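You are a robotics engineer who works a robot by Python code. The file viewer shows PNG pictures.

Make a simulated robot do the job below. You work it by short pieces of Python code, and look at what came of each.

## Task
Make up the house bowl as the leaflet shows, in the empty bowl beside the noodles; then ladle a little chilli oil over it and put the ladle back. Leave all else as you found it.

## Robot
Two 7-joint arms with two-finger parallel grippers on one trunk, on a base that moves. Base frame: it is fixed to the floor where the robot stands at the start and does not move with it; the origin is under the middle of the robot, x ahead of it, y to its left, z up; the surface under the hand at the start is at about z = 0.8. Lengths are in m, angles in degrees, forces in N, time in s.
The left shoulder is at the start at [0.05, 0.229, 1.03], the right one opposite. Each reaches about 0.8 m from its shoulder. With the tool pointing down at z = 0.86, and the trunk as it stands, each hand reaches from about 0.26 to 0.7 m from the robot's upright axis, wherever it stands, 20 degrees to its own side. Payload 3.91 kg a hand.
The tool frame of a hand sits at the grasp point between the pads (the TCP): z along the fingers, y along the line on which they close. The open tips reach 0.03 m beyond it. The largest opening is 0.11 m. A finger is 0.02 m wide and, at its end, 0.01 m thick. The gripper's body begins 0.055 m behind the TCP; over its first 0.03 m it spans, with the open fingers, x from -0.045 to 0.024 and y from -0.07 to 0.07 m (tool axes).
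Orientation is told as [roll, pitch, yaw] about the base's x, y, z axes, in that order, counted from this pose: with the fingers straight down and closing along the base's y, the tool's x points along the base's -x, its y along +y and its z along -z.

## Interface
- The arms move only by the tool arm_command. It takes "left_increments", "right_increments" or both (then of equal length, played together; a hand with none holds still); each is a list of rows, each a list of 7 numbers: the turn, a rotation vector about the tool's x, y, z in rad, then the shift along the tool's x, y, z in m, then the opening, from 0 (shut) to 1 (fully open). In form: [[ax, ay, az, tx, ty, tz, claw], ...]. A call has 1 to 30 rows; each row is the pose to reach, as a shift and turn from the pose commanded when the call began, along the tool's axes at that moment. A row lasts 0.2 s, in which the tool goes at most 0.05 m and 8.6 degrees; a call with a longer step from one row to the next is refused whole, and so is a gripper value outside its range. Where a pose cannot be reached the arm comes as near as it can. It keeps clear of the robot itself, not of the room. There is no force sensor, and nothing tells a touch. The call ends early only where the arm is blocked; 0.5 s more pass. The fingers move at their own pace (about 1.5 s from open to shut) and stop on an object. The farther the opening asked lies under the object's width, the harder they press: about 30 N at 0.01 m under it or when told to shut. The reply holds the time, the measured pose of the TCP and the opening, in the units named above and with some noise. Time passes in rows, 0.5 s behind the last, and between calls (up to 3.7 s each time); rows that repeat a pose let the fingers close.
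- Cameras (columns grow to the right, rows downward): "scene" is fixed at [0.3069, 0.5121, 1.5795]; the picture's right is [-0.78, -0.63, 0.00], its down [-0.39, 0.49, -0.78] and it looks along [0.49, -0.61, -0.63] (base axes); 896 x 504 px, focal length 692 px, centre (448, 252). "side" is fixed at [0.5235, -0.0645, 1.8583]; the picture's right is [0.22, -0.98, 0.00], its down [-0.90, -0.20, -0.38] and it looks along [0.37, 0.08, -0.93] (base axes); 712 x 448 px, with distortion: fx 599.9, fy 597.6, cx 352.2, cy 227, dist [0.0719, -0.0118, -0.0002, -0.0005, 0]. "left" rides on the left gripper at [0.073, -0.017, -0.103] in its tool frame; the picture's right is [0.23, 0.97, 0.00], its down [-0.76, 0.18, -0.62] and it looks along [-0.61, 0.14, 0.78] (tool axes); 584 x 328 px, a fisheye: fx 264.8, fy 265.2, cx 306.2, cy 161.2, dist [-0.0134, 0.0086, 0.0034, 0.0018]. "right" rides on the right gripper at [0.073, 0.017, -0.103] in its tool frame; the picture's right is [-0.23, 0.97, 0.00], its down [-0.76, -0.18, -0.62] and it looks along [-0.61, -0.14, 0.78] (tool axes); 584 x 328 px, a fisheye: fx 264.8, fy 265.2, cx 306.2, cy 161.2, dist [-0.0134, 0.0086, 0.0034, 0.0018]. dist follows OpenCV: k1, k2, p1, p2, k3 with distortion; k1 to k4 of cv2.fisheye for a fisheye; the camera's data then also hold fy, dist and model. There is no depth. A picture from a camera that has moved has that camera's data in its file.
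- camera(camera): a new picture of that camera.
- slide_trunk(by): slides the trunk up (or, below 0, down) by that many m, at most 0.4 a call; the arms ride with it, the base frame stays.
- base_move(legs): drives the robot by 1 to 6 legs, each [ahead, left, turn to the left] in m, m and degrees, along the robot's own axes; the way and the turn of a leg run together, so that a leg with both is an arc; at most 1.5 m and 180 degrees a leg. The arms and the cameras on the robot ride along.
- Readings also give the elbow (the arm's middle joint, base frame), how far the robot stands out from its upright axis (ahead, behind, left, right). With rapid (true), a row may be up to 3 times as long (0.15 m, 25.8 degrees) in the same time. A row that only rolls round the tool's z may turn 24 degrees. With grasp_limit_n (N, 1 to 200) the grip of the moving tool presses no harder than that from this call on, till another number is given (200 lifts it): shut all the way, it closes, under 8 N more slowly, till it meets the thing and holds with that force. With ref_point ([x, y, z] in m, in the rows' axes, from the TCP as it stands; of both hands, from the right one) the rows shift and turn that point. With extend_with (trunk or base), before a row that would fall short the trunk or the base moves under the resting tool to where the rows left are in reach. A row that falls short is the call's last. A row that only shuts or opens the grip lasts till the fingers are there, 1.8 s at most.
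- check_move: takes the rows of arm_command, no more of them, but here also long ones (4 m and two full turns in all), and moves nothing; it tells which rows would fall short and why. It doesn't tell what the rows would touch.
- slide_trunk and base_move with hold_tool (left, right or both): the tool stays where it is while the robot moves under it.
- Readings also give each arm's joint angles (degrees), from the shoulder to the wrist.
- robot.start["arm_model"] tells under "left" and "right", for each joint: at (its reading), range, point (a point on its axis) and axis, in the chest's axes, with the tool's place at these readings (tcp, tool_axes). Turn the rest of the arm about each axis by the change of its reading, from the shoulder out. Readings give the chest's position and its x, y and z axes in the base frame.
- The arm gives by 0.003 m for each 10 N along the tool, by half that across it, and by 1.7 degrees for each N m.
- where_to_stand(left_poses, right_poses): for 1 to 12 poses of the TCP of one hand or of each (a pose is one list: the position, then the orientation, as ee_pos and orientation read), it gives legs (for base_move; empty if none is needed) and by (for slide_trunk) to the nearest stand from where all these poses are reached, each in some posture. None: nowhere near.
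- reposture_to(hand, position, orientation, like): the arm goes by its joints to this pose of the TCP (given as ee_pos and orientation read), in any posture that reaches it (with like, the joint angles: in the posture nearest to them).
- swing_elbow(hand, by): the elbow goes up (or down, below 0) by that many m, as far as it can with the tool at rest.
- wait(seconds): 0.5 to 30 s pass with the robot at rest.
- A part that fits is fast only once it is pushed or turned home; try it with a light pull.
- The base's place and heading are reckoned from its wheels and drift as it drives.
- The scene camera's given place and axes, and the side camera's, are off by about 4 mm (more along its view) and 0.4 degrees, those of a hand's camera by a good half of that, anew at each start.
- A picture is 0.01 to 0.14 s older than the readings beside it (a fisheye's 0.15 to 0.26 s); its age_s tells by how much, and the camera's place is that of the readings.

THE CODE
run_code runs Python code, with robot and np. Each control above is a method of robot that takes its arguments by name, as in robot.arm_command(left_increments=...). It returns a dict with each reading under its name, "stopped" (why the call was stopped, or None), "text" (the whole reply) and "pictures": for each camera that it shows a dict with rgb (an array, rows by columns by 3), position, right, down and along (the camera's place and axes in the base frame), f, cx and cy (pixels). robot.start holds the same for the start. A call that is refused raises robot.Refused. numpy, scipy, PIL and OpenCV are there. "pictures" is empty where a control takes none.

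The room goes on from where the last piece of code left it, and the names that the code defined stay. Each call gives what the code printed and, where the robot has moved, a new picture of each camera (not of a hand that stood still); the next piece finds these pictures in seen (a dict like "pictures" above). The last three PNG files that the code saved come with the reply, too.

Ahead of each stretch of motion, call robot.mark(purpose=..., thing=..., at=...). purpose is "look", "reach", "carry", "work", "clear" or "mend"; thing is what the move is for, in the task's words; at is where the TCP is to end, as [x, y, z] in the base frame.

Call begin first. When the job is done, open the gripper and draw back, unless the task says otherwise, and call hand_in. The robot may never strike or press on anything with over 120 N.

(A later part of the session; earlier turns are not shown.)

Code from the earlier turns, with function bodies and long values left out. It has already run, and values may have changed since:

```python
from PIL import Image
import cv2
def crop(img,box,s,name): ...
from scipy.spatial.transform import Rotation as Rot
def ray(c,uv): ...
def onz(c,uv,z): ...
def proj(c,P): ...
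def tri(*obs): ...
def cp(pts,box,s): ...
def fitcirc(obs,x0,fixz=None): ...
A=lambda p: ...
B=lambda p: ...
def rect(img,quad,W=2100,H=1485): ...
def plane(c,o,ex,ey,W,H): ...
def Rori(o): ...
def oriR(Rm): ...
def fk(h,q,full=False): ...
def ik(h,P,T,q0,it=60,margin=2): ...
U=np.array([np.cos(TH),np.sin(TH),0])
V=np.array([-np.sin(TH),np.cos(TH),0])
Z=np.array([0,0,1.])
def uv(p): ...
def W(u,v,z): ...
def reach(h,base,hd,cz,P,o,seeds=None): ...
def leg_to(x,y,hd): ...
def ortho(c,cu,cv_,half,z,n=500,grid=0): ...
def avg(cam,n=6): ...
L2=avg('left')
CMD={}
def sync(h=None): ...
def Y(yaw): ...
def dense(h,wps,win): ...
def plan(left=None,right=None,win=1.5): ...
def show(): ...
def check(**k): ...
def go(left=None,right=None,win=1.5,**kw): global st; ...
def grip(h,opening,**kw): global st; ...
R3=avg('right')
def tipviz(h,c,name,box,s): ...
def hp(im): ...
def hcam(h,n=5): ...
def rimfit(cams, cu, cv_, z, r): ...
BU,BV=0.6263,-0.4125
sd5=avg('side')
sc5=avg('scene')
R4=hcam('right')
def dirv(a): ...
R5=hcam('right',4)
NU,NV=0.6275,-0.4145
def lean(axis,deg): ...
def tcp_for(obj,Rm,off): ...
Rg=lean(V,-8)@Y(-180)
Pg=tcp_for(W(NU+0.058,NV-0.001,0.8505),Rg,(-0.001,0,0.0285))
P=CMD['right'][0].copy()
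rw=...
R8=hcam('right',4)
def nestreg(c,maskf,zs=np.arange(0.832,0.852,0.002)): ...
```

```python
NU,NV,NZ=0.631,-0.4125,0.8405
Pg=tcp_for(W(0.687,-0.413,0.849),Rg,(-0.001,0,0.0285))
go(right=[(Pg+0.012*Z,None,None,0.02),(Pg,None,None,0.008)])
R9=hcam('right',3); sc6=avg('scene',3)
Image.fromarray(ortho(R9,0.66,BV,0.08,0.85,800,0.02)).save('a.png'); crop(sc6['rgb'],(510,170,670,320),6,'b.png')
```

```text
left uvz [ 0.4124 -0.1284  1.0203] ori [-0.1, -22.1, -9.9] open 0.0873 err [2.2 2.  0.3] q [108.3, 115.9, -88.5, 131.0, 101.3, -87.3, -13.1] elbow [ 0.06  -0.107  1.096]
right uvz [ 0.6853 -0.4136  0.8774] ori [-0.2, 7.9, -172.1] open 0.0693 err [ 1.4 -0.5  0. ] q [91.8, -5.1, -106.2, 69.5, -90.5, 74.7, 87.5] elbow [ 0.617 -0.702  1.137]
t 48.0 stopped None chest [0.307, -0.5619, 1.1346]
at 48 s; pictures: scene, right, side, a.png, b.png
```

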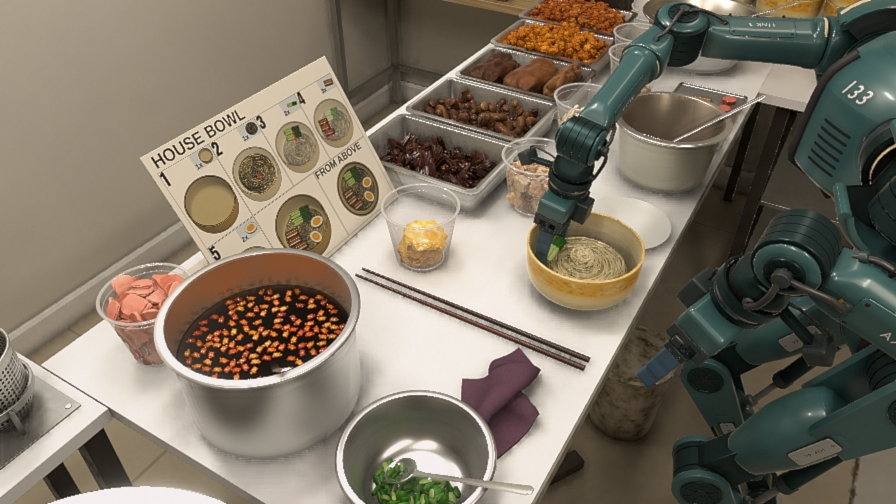

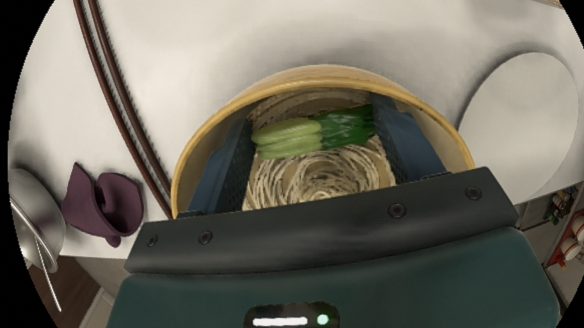

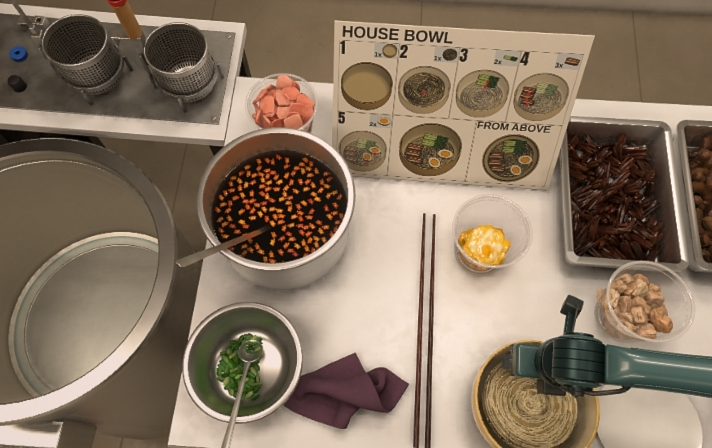

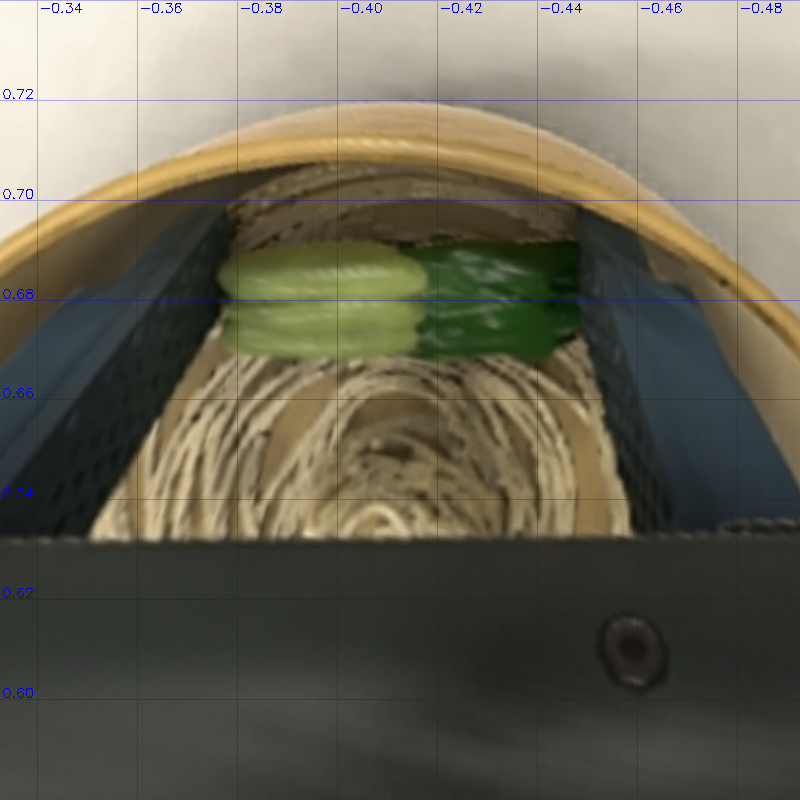

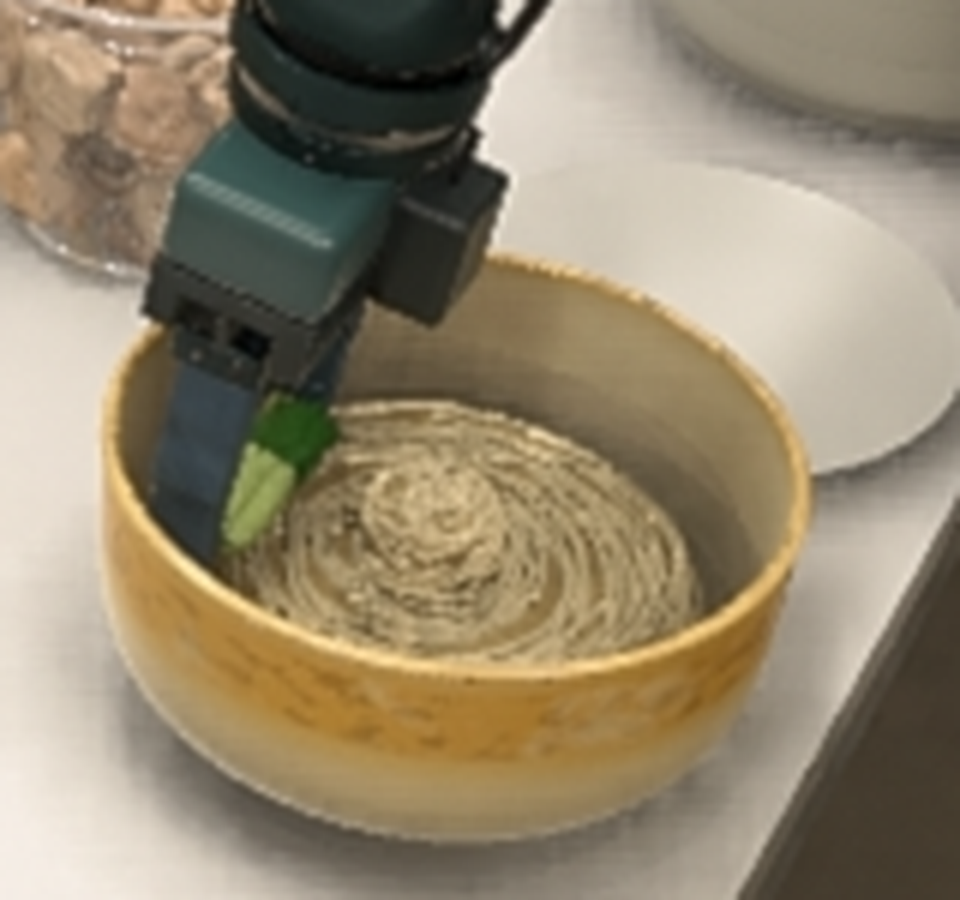

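```python
obj=CMD['right'][0]+Rg@np.array([-0.006,0,0.0285])
Rg2=lean(V,-13)@Y(-180)
P=tcp_for(obj+0.005*U+0.0005*Z,Rg2,(-0.006,0,0.0285))
go(right=[(P,Rg2,None,0.004,3)],win=1)
robot.mark(purpose='clear',thing='first green',at=[float(x) for x in P-0.06*Rg2[:,2]])
grip('right',0.0745)
go(right=[(P-0.02*Rg2[:,2]-0.002*U,None,None,0.012),(P-0.07*Rg2[:,2]-0.004*U,None,0.085/0.11,0.03)])
R10=hcam('right',3); sd6=avg('side',3)
Image.fromarray(np.hstack([ortho(R10,0.64,BV,0.1,0.85,700,0.02),ortho(sd6,0.64+0.012,BV-0.002,0.1,0.8465,700,0.02)])).save('a.png')
Image.fromarray(np.hstack([ortho(R3,0.62,-1.06,0.11,0.81,1000,0.01)])).save('b.png')
```

```text
left uvz [ 0.4123 -0.1283  1.0202] ori [-0.1, -22.2, -9.9] open 0.0873 err [2.1 2.  0.2] q [108.3, 115.9, -88.5, 131.0, 101.3, -87.3, -13.1] elbow [ 0.06  -0.107  1.096]
right uvz [ 0.6853 -0.4131  0.878 ] ori [-0.1, 12.9, -172.1] open 0.0693 err [-1.2 -0.3  0.1] q [94.1, -5.5, -109.4, 72.9, -93.4, 72.4, 92.4] elbow [ 0.618 -0.699  1.149]
t 48.9 stopped None chest [0.3069, -0.5618, 1.1348]
left uvz [ 0.4123 -0.1283  1.0203] ori [-0.1, -22.2, -9.9] open 0.0873 err [2.1 2.  0.3] q [108.3, 115.9, -88.5, 131.0, 101.3, -87.3, -13.1] elbow [ 0.06  -0.107  1.096]
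right uvz [ 0.686  -0.4146  0.8779] ori [-0.2, 12.9, -172.1] open 0.0744 err [-0.3 -1.7 -0. ] q [94.2, -5.3, -109.4, 73.1, -93.4, 72.3, 92.4] elbow [ 0.616 -0.702  1.149]
t 49.5 stopped None chest [0.3069, -0.5619, 1.1348]
left uvz [ 0.4123 -0.1284  1.0204] ori [-0.1, -22.2, -9.9] open 0.0873 err [2.1 1.9 0.4] q [108.3, 115.9, -88.5, 131.0, 101.3, -87.3, -13.1] elbow [ 0.06  -0.107  1.096]
right uvz [ 0.6659 -0.4157  0.9481] ori [-0.3, 13.1, -172.2] open 0.0853 err [-0.4 -2.8  2. ] q [101.4, -3.6, -104.1, 79.3, -89.0, 78.5, 94.8] elbow [ 0.617 -0.711  1.189]
t 51.3 stopped None chest [0.307, -0.5619, 1.1348]
at 51 s; pictures: scene, right, side, a.png, b.png
```

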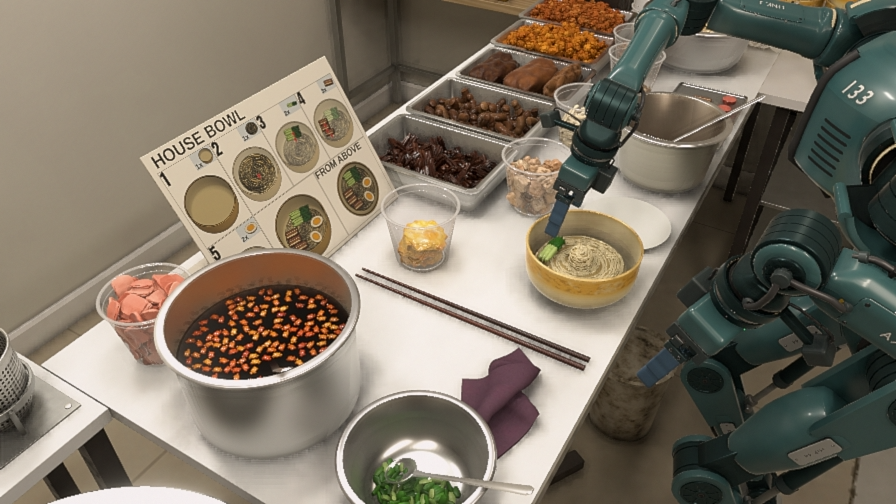

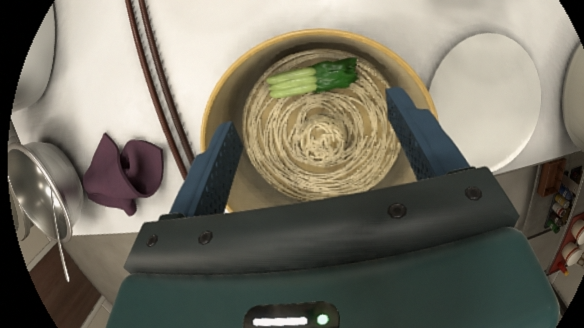

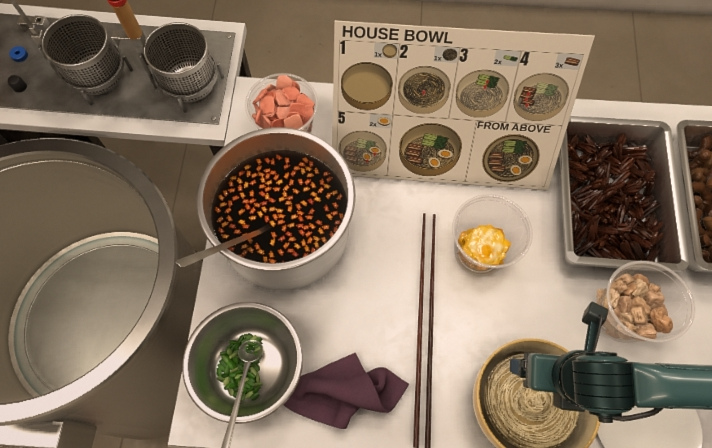

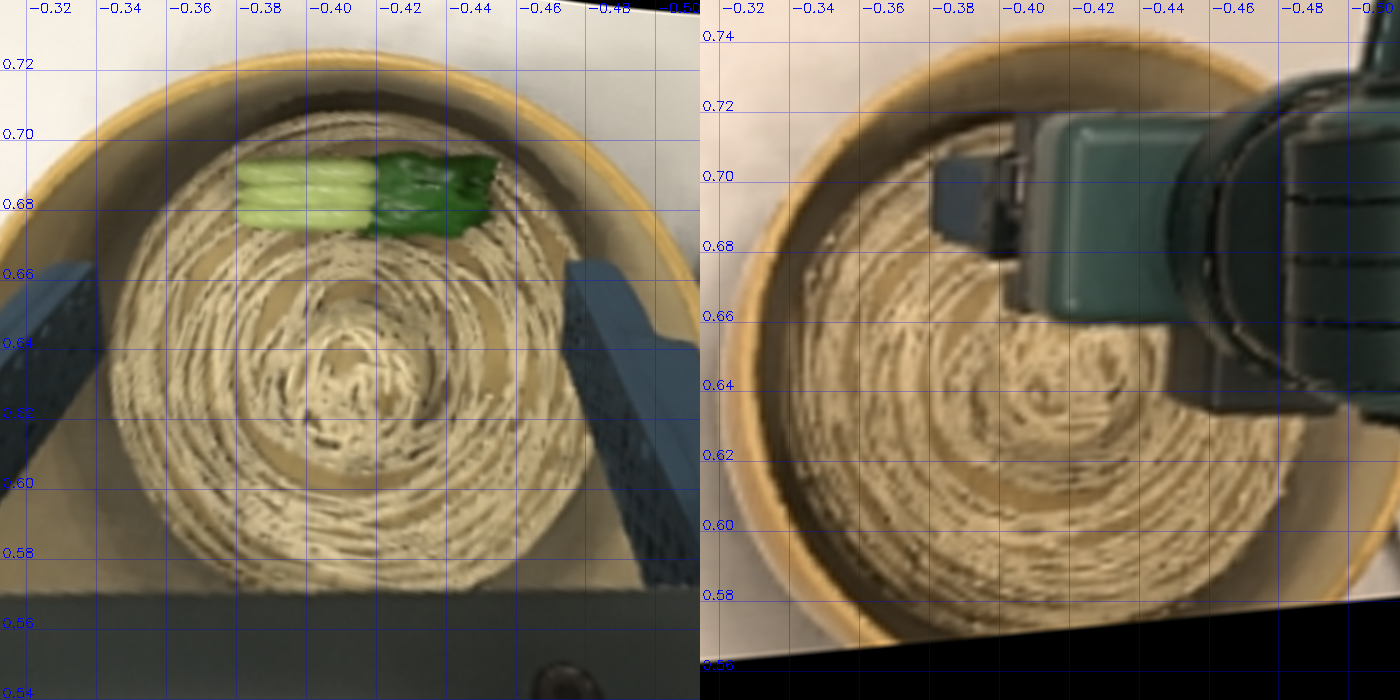

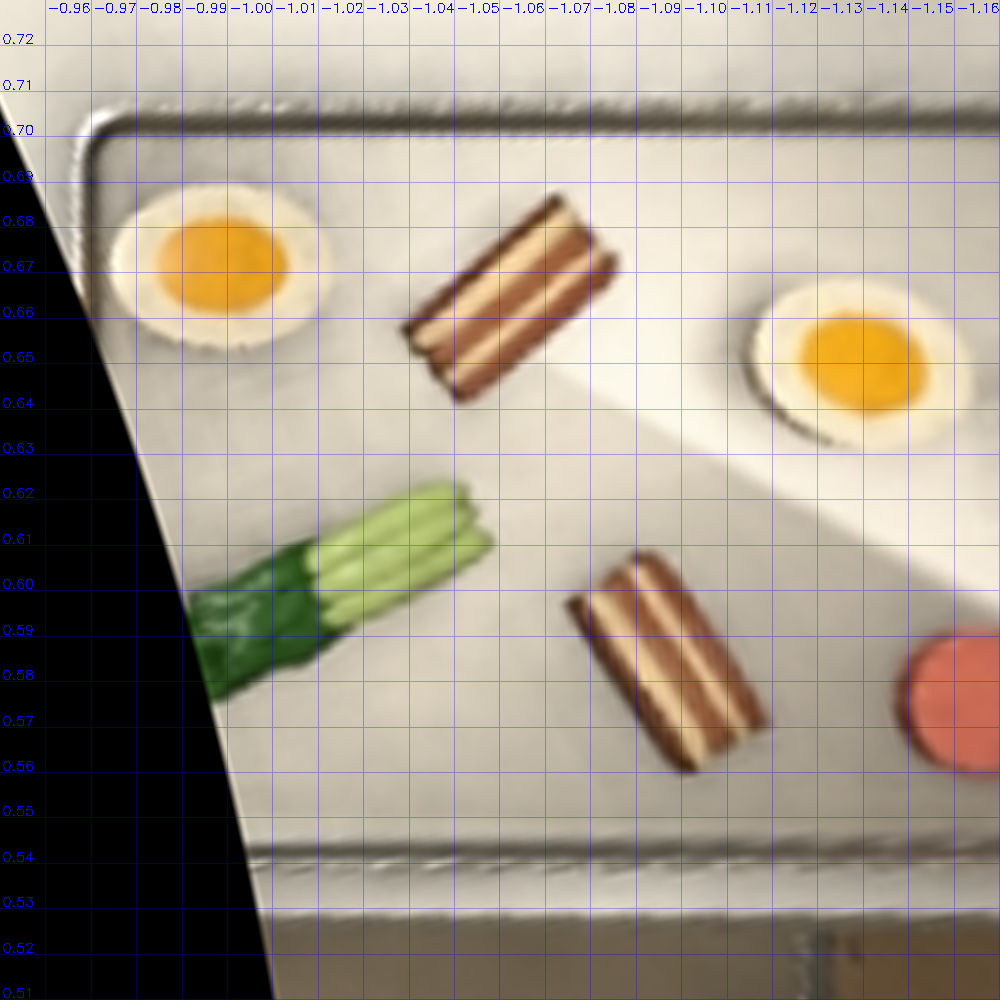

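```python
robot.mark(purpose='reach',thing='second green',at=[float(x) for x in W(0.602,-1.024,0.834)])
rw=[(W(0.655,-0.56,1.01),Y(-175),None),(W(0.63,-0.95,1.01),Y(-157),0.086/0.11),(W(0.605,-1.035,0.965),Y(-155),None),(W(0.602,-1.026,0.88),None,None,0.03)]
go(right=rw)
R11=hcam('right',4)
Image.fromarray(np.hstack([ortho(R11,0.61,-1.04,0.08,0.809,900,0.01)])).save('a.png')
```

```text
left uvz [ 0.4124 -0.1284  1.0202] ori [-0.1, -22.1, -9.9] open 0.0873 err [2.2 2.  0.2] q [109.7, 115.9, -89.5, 131.0, 100.9, -87.8, -13.1] elbow [ 0.06  -0.107  1.096]
right uvz [ 0.6007 -1.0275  0.8776] ori [0.0, -0.1, -147.2] open 0.0853 err [-1.1 -1.7 -2.4] q [107.1, 108.1, -115.9, 116.4, -98.9, 83.9, -2.9] elbow [ 0.319 -1.123  1.104]
t 56.1 stopped None chest [0.307, -0.5621, 1.1345]
at 56 s; pictures: scene, right, side, a.png
```

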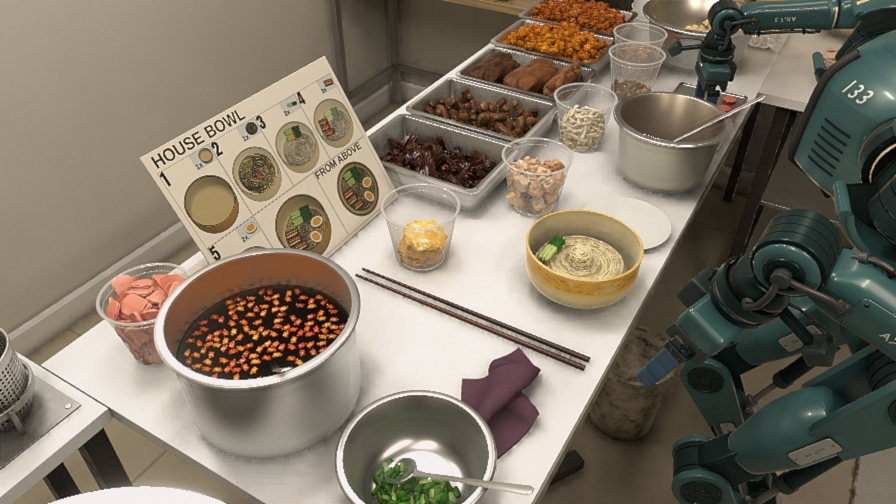

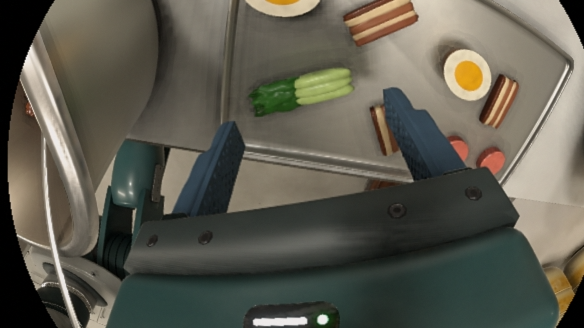

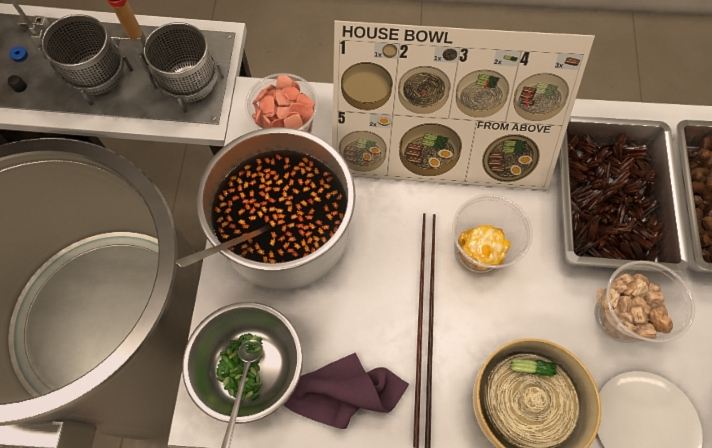

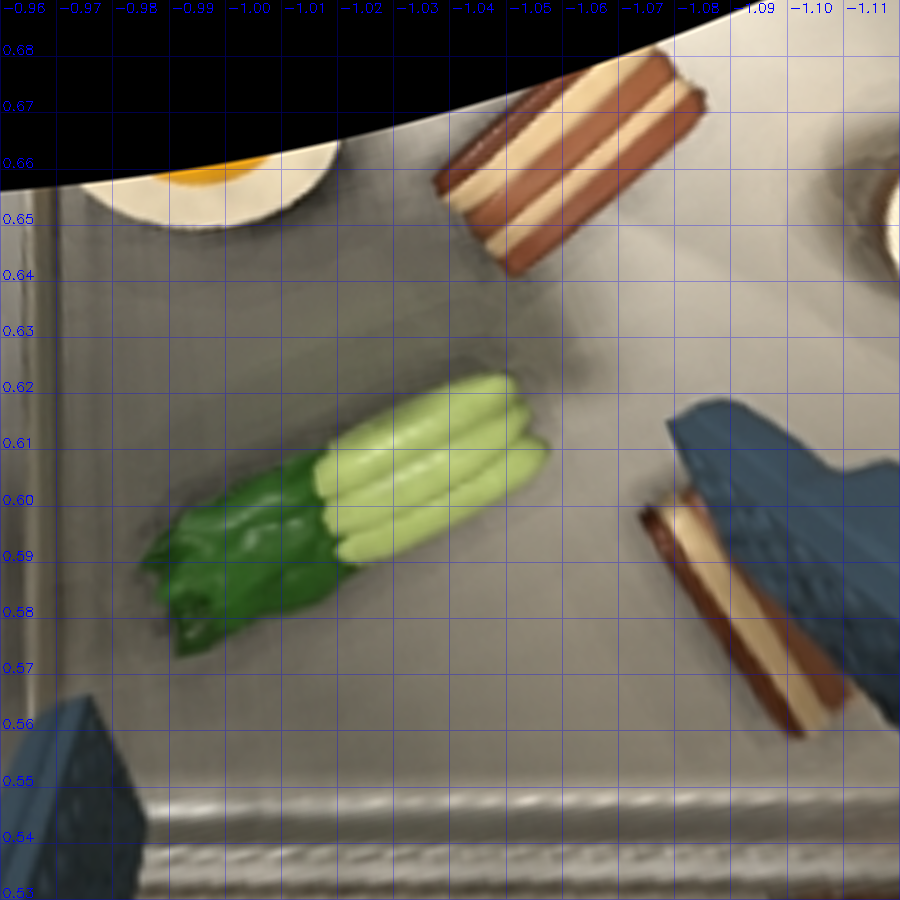

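```python
go(right=[(W(0.5995,-1.0215,0.85),Y(-154),0.080/0.11,0.02),(W(0.5995,-1.0215,0.8345),None,None,0.008)])
grip('right',0.0)
R12=hcam('right',3)
Image.fromarray(np.hstack([ortho(R12,0.60,-1.03,0.06,z,600,0.01) for z in (0.8045,0.812)])).save('a.png')
```

```text
left uvz [ 0.4122 -0.1283  1.0202] ori [-0.1, -22.2, -9.9] open 0.0873 err [2.  2.  0.2] q [109.6, 116.0, -89.5, 131.0, 100.9, -87.7, -13.1] elbow [ 0.061 -0.107  1.094]
right uvz [ 0.5988 -1.0225  0.8335] ori [0.0, -0.2, -146.3] open 0.081 err [-0.6 -1.1 -1. ] q [103.1, 105.4, -122.0, 114.9, -101.6, 74.2, -1.6] elbow [ 0.33  -1.123  1.109]
t 57.8 stopped None chest [0.3068, -0.5621, 1.1346]
left uvz [ 0.4122 -0.1282  1.0202] ori [-0.1, -22.2, -9.9] open 0.0873 err [2.  2.1 0.2] q [109.6, 115.9, -89.5, 131.0, 100.9, -87.8, -13.1] elbow [ 0.061 -0.107  1.094]
right uvz [ 0.5986 -1.0229  0.8335] ori [-0.1, 0.0, -146.0] open 0.0695 err [-0.7 -1.5 -1. ] q [103.0, 105.5, -121.9, 114.9, -101.6, 74.1, -2.1] elbow [ 0.33  -1.123  1.109]
t 59.2 stopped None chest [0.3068, -0.5621, 1.1345]
at 59 s; pictures: scene, right, side, a.png
```

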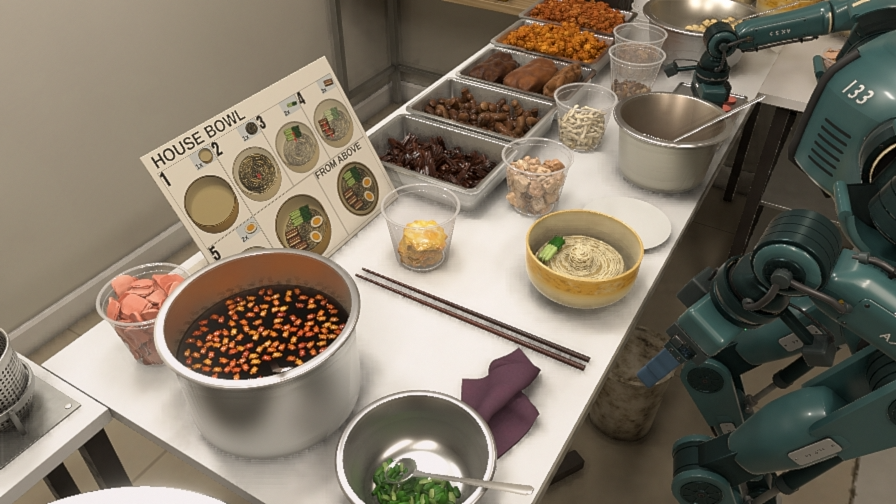

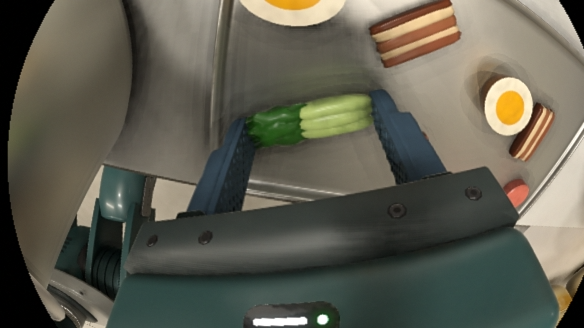

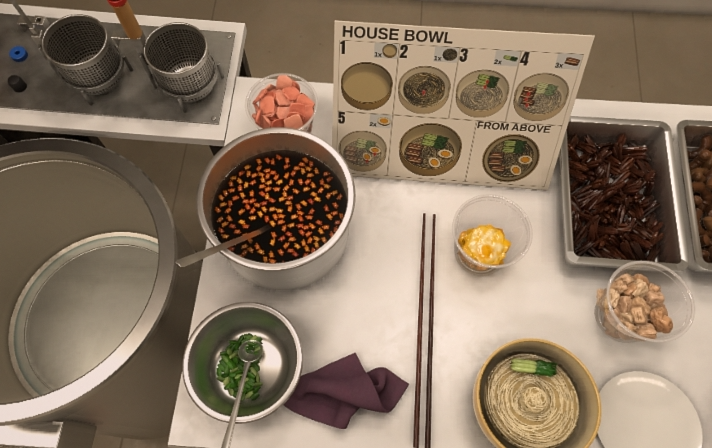

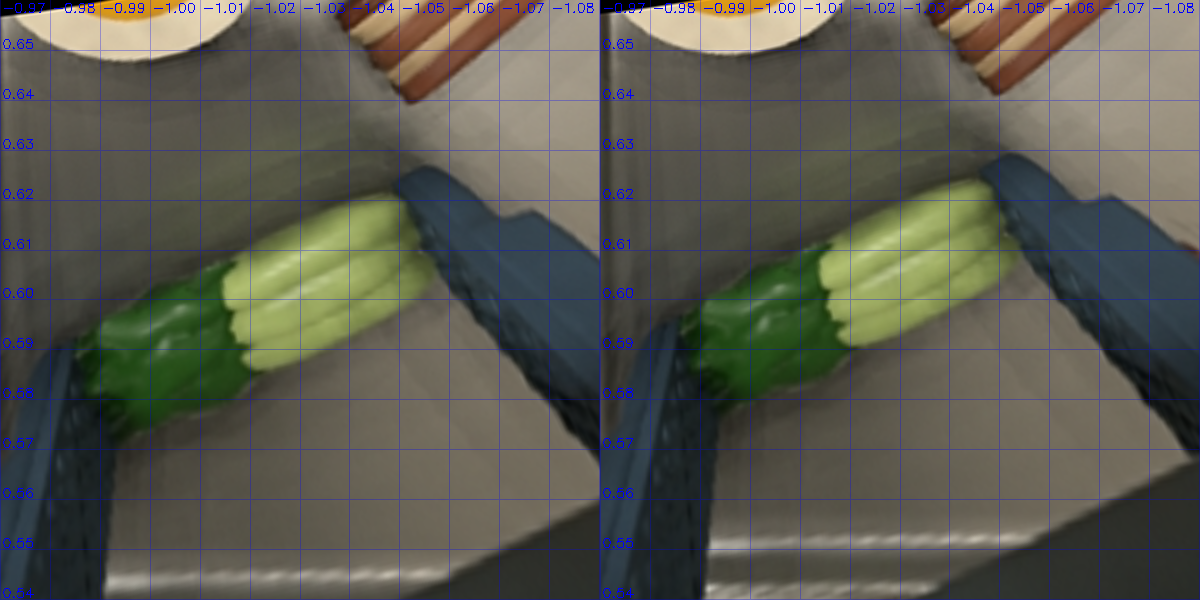

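```python
P=CMD['right'][0].copy()
robot.mark(purpose='carry',thing='second green',at=[float(x) for x in W(0.662,-0.416,0.875)])
rw=[(P+0.03*Z,None,None,0.025),(W(0.607,-1.03,0.97),Y(-140),None),(W(0.635,-0.94,1.01),Y(-120),None),(W(0.66,-0.62,1.01),Y(-45),None),(W(0.662,-0.44,0.965),Y(-5),None),(W(0.661,-0.416,0.915),Y(0),None,0.03)]
print(len(plan(right=rw)[0]['right']))
go(right=rw)
R13=hcam('right',4)
Image.fromarray(np.hstack([ortho(R13,0.66,BV,0.08,z,700,0.01) for z in (0.8405,0.852)])).save('a.png')
```

```text
25
left uvz [ 0.4123 -0.1283  1.0203] ori [-0.1, -22.1, -9.9] open 0.0873 err [2.1 2.  0.3] q [109.8, 115.8, -89.1, 130.9, 101.2, -88.2, -12.9] elbow [ 0.062 -0.107  1.093]
right uvz [ 0.6614 -0.418   0.9142] ori [0.0, 0.0, 7.8] open 0.0 err [ 0.7 -2.  -0.8] q [92.3, -2.7, -98.6, 71.7, -85.0, 82.5, -94.0] elbow [ 0.618 -0.714  1.143]
t 64.6 stopped None chest [0.3071, -0.5632, 1.1324]
at 65 s; pictures: scene, right, side, a.png
```

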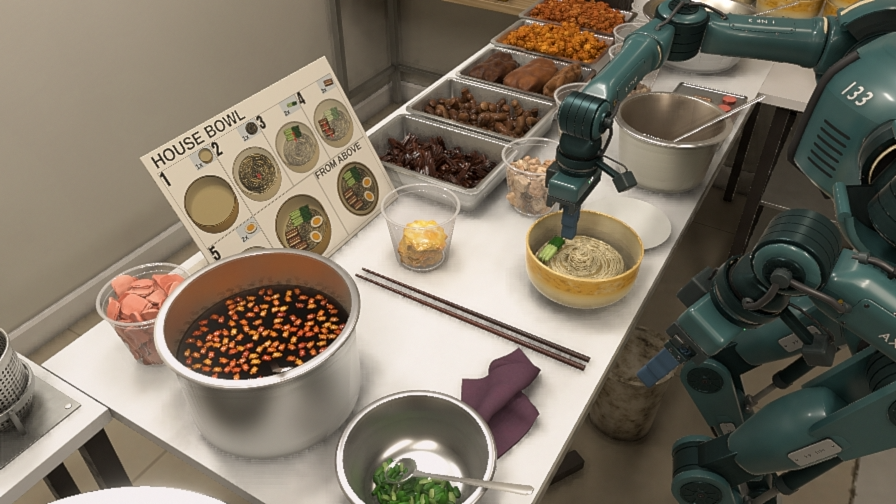

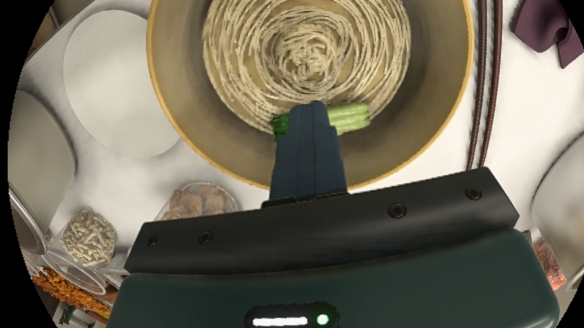

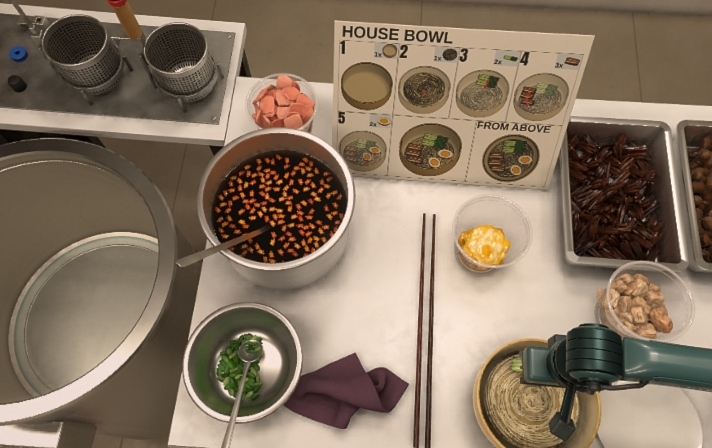

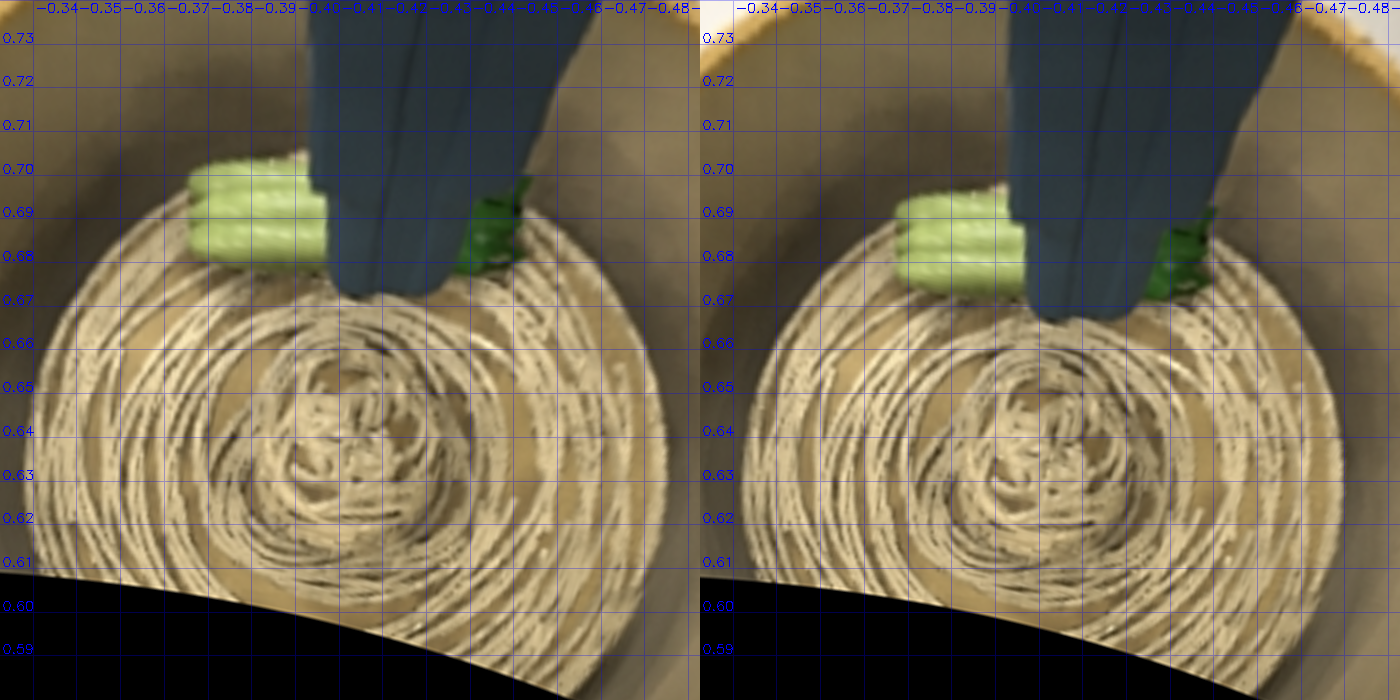

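```python
sc7=avg('scene',5); L8=hcam('left',4)
crop(sc7['rgb'],(560,30,860,300),4.5,'a.png')
crop(R13['rgb'],(0,0,260,328),4,'b.png')
dif=np.abs(sc7['rgb'].astype(int)-sc5['rgb'].astype(int)).max(2).clip(0,60)*4
Image.fromarray(np.hstack([dif[:,450:].astype(np.uint8)])).resize((892,1008)).save('c.png')
```

```text
at 65 s; pictures: a.png, b.png, c.png
```

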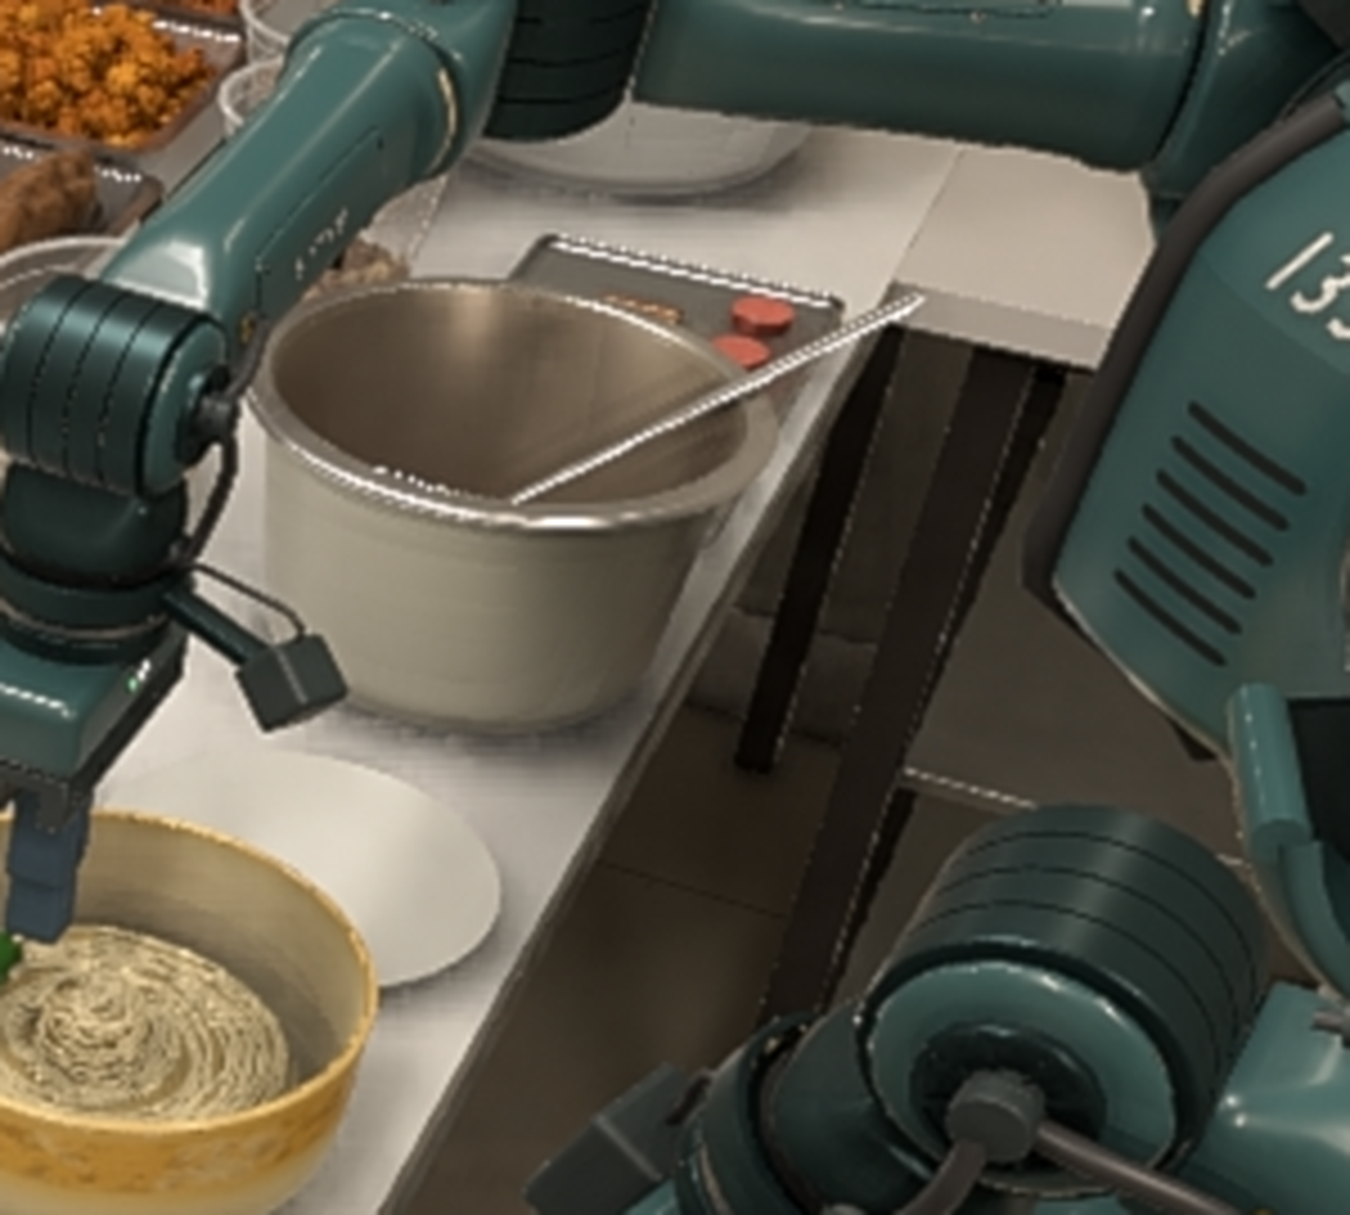

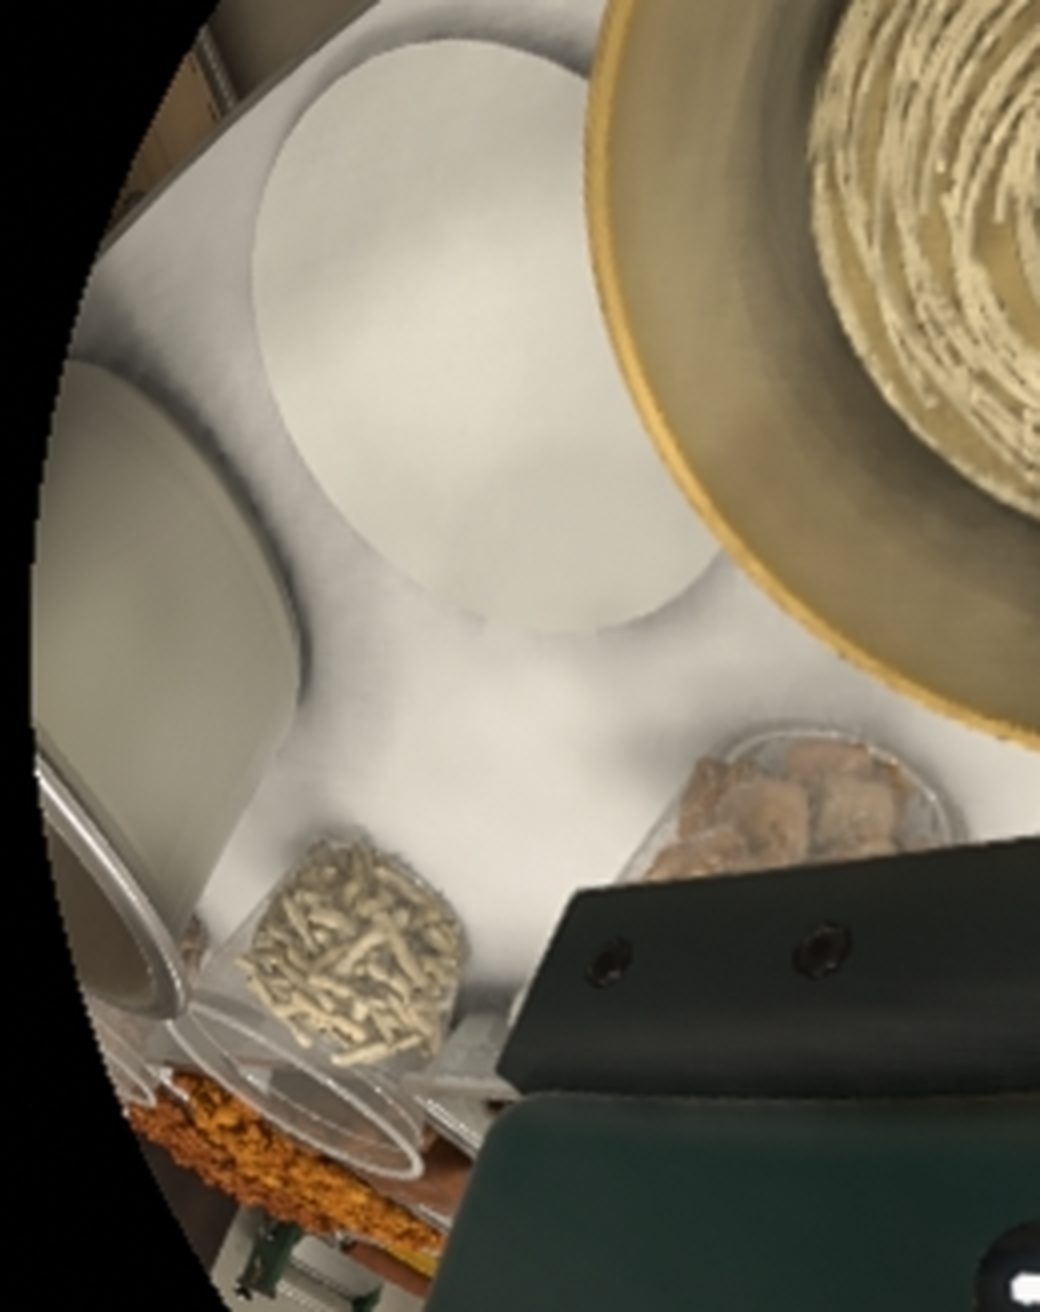

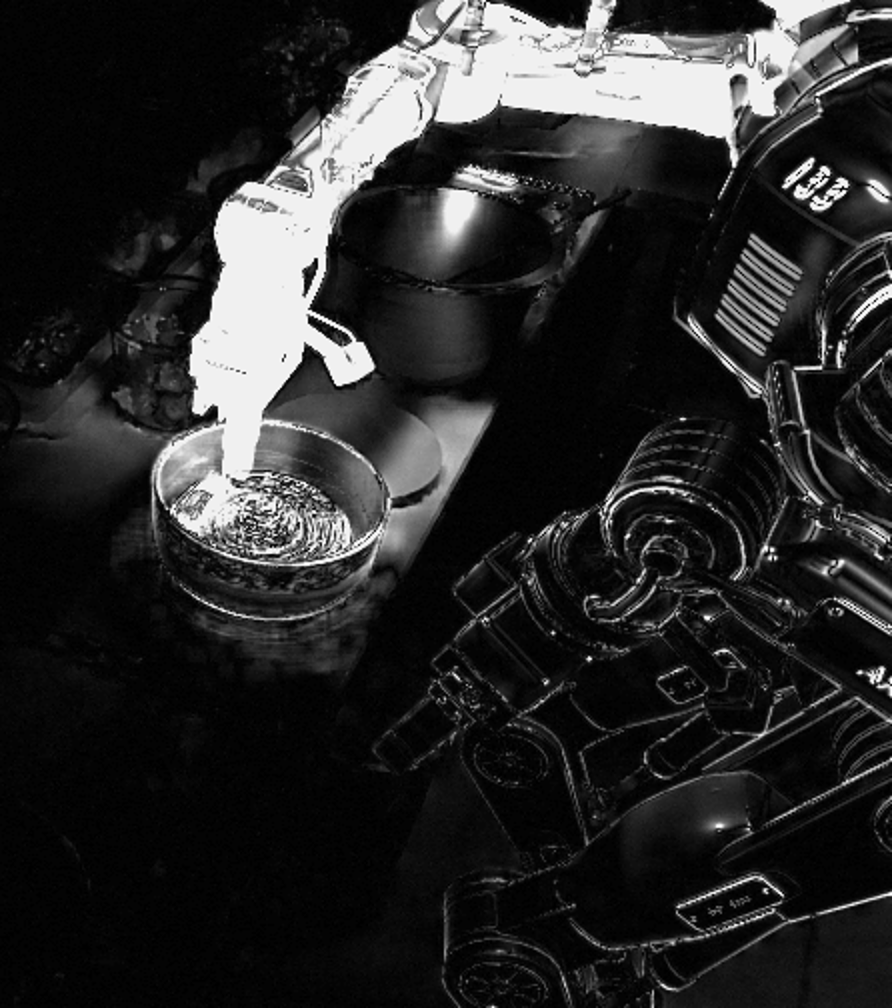

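```python
robot.mark(purpose='mend',thing='second green',at=[float(x) for x in W(0.615,-0.975,1.02)])
rw=[(W(0.66,-0.44,0.975),Y(-8),0.2),(W(0.655,-0.62,1.015),Y(-60),0.6),(W(0.615,-0.975,1.02),Y(-150),0.086/0.11)]
go(right=rw)
R14=hcam('right',4)
crop(R14['rgb'],(0,0,584,230),2.8,'a.png')
```

```text
left uvz [ 0.4123 -0.1284  1.0203] ori [-0.1, -22.1, -9.9] open 0.0873 err [2.1 1.9 0.3] q [109.7, 115.8, -89.3, 131.0, 101.1, -88.0, -13.0] elbow [ 0.062 -0.107  1.093]
right uvz [ 0.6155 -0.9755  1.0181] ori [0.0, -0.2, -142.3] open 0.0863 err [ 0.6 -0.4 -1.9] q [110.9, 98.8, -93.7, 119.7, -84.1, 106.3, 4.3] elbow [ 0.364 -1.12   1.121]
t 69.5 stopped None chest [0.308, -0.5614, 1.1331]
at 70 s; pictures: scene, right, side, a.png
```

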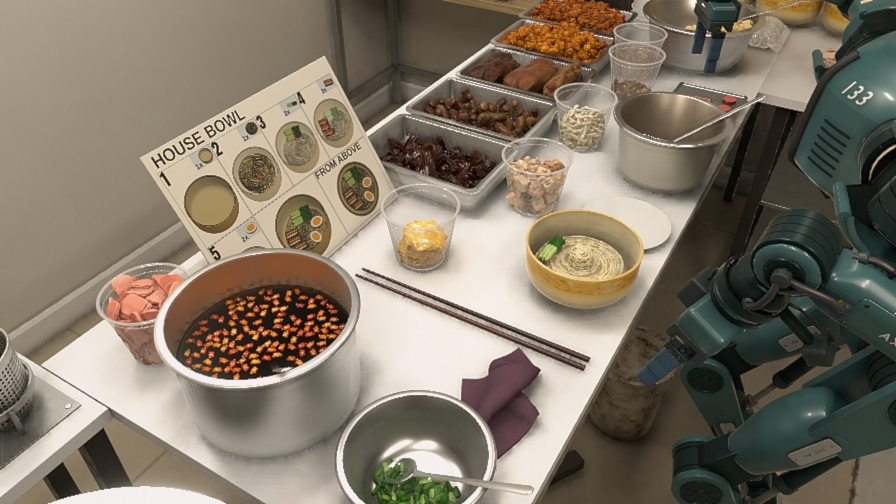

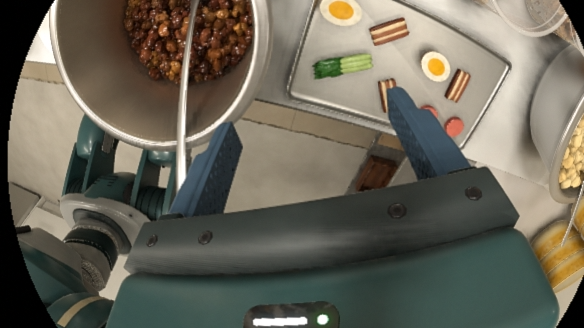

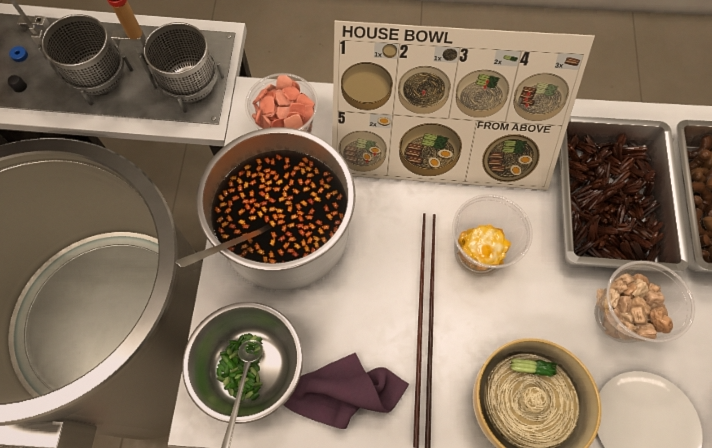

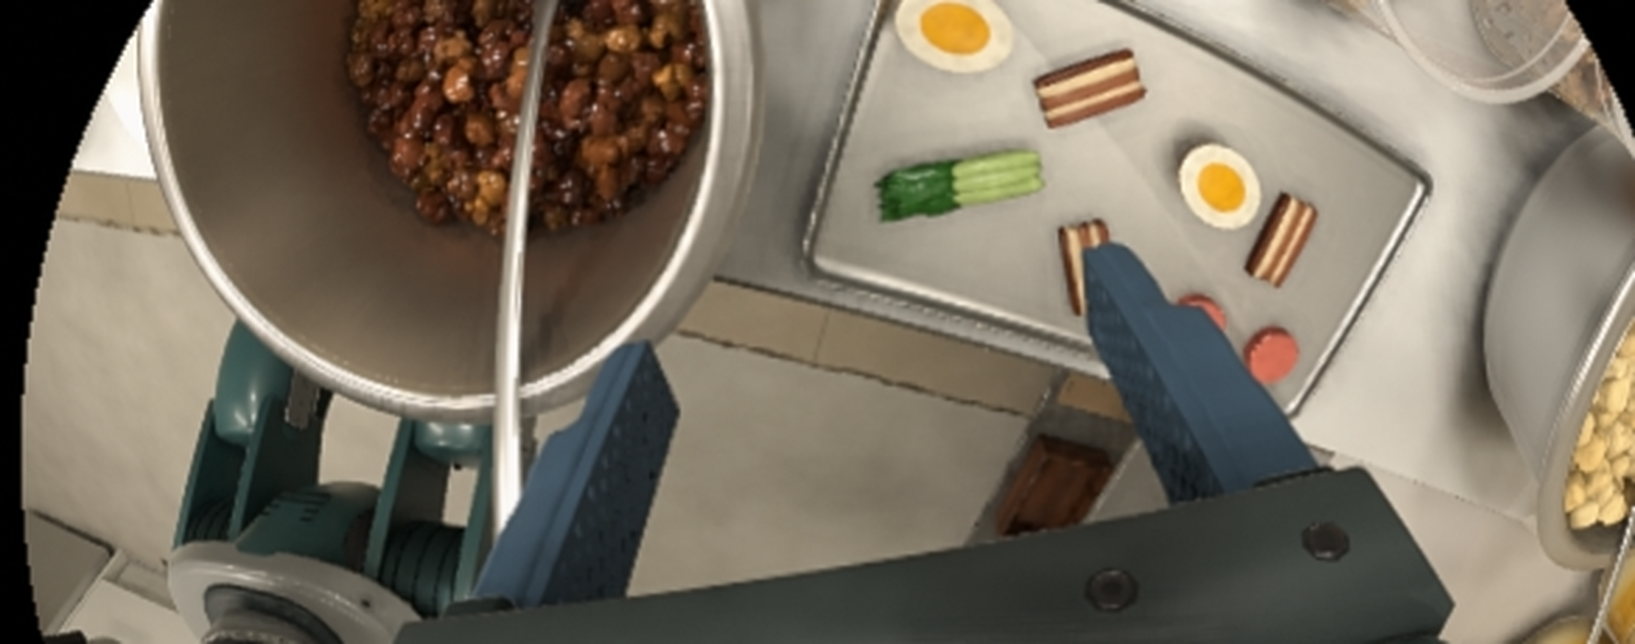

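```python
def zscan(ca,cb,cu,cv_,half,zs,n=200,pad=30):
    out=[]
    for z in zs:
        k=2*half/(n-1)
        a=ortho(ca,cu,cv_,half,z,n).astype(np.float32); b=ortho(cb,cu,cv_,half+pad*k,z,n+2*pad).astype(np.float32)
        a=cv2.GaussianBlur(a,(0,0),2);b=cv2.GaussianBlur(b,(0,0),2)
        res=cv2.matchTemplate(b,a,cv2.TM_CCOEFF_NORMED); _,mx,_,loc=cv2.minMaxLoc(res)
        out.append((round(z,4),round(mx,3),round(-(loc[1]-pad)*k*1000,1),round(-(loc[0]-pad)*k*1000,1)))
    return out
for nm,(a,b,cu,cv_,h) in dict(green11_3=(R11,R3,0.603,-1.03,0.022),green12_11=(R12,R11,0.603,-1.03,0.014),pork3_11_4=(R4,R14,0.636,-1.178,0.025),pork3_5_3=(R5,R3,0.636,-1.178,0.025),egg2=(R11,R3,0.65,-1.128,0.018),pork1=(R14,R3,0.664,-1.062,0.025)).items():
    print(nm,zscan(a,b,cu,cv_,h,[0.80,0.805,0.81,0.815,0.82,0.825]))
crop(R12['rgb'],(350,0,584,200),6,'a.png')
Image.fromarray(np.hstack([ortho(c,0.60,-1.025,0.05,0.809,550,0.01) for c in (R14,R11,R3)])).save('b.png')
```

```text
green11_3 [(0.8, 0.397, 0.4, -3.8), (0.805, 0.434, 3.5, -1.8), (0.81, 0.483, 1.5, -1.1), (0.815, 0.516, -0.4, -0.7), (0.82, 0.539, -2.7, 0.0), (0.825, 0.558, -4.9, 0.2)]
green12_11 [(0.8, 0.974, 2.1, -1.3), (0.805, 0.967, 1.5, -1.7), (0.81, 0.957, 0.8, -2.0), (0.815, 0.951, 0.3, -2.4), (0.82, 0.951, -0.4, -2.7), (0.825, 0.951, -1.1, -3.1)]
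pork3_11_4 [(0.8, 0.192, 7.5, -5.5), (0.805, 0.195, 7.5, -2.5), (0.81, 0.188, 7.5, 0.8), (0.815, 0.18, 7.5, 3.8), (0.82, 0.173, 7.5, 6.8), (0.825, 0.182, -7.5, -7.5)]
pork3_5_3 [(0.8, 0.474, 3.8, -5.5), (0.805, 0.461, 2.8, -3.3), (0.81, 0.448, 1.5, -1.0), (0.815, 0.432, 0.8, 1.3), (0.82, 0.418, 6.5, 3.8), (0.825, 0.405, 4.5, 6.0)]
egg2 [(0.8, 0.679, 5.4, 2.5), (0.805, 0.731, 4.7, 1.8), (0.81, 0.781, 3.3, 0.9), (0.815, 0.829, 1.8, 0.2), (0.82, 0.868, 0.4, -0.7), (0.825, 0.888, -1.3, -1.8)]
pork1 [(0.8, 0.888, 4.0, -0.3), (0.805, 0.89, 2.8, -0.5), (0.81, 0.892, 1.5, -1.0), (0.815, 0.894, 0.0, -1.3), (0.82, 0.896, -1.3, -1.8), (0.825, 0.899, -2.5, -2.0)]
at 70 s; pictures: a.png, b.png
```

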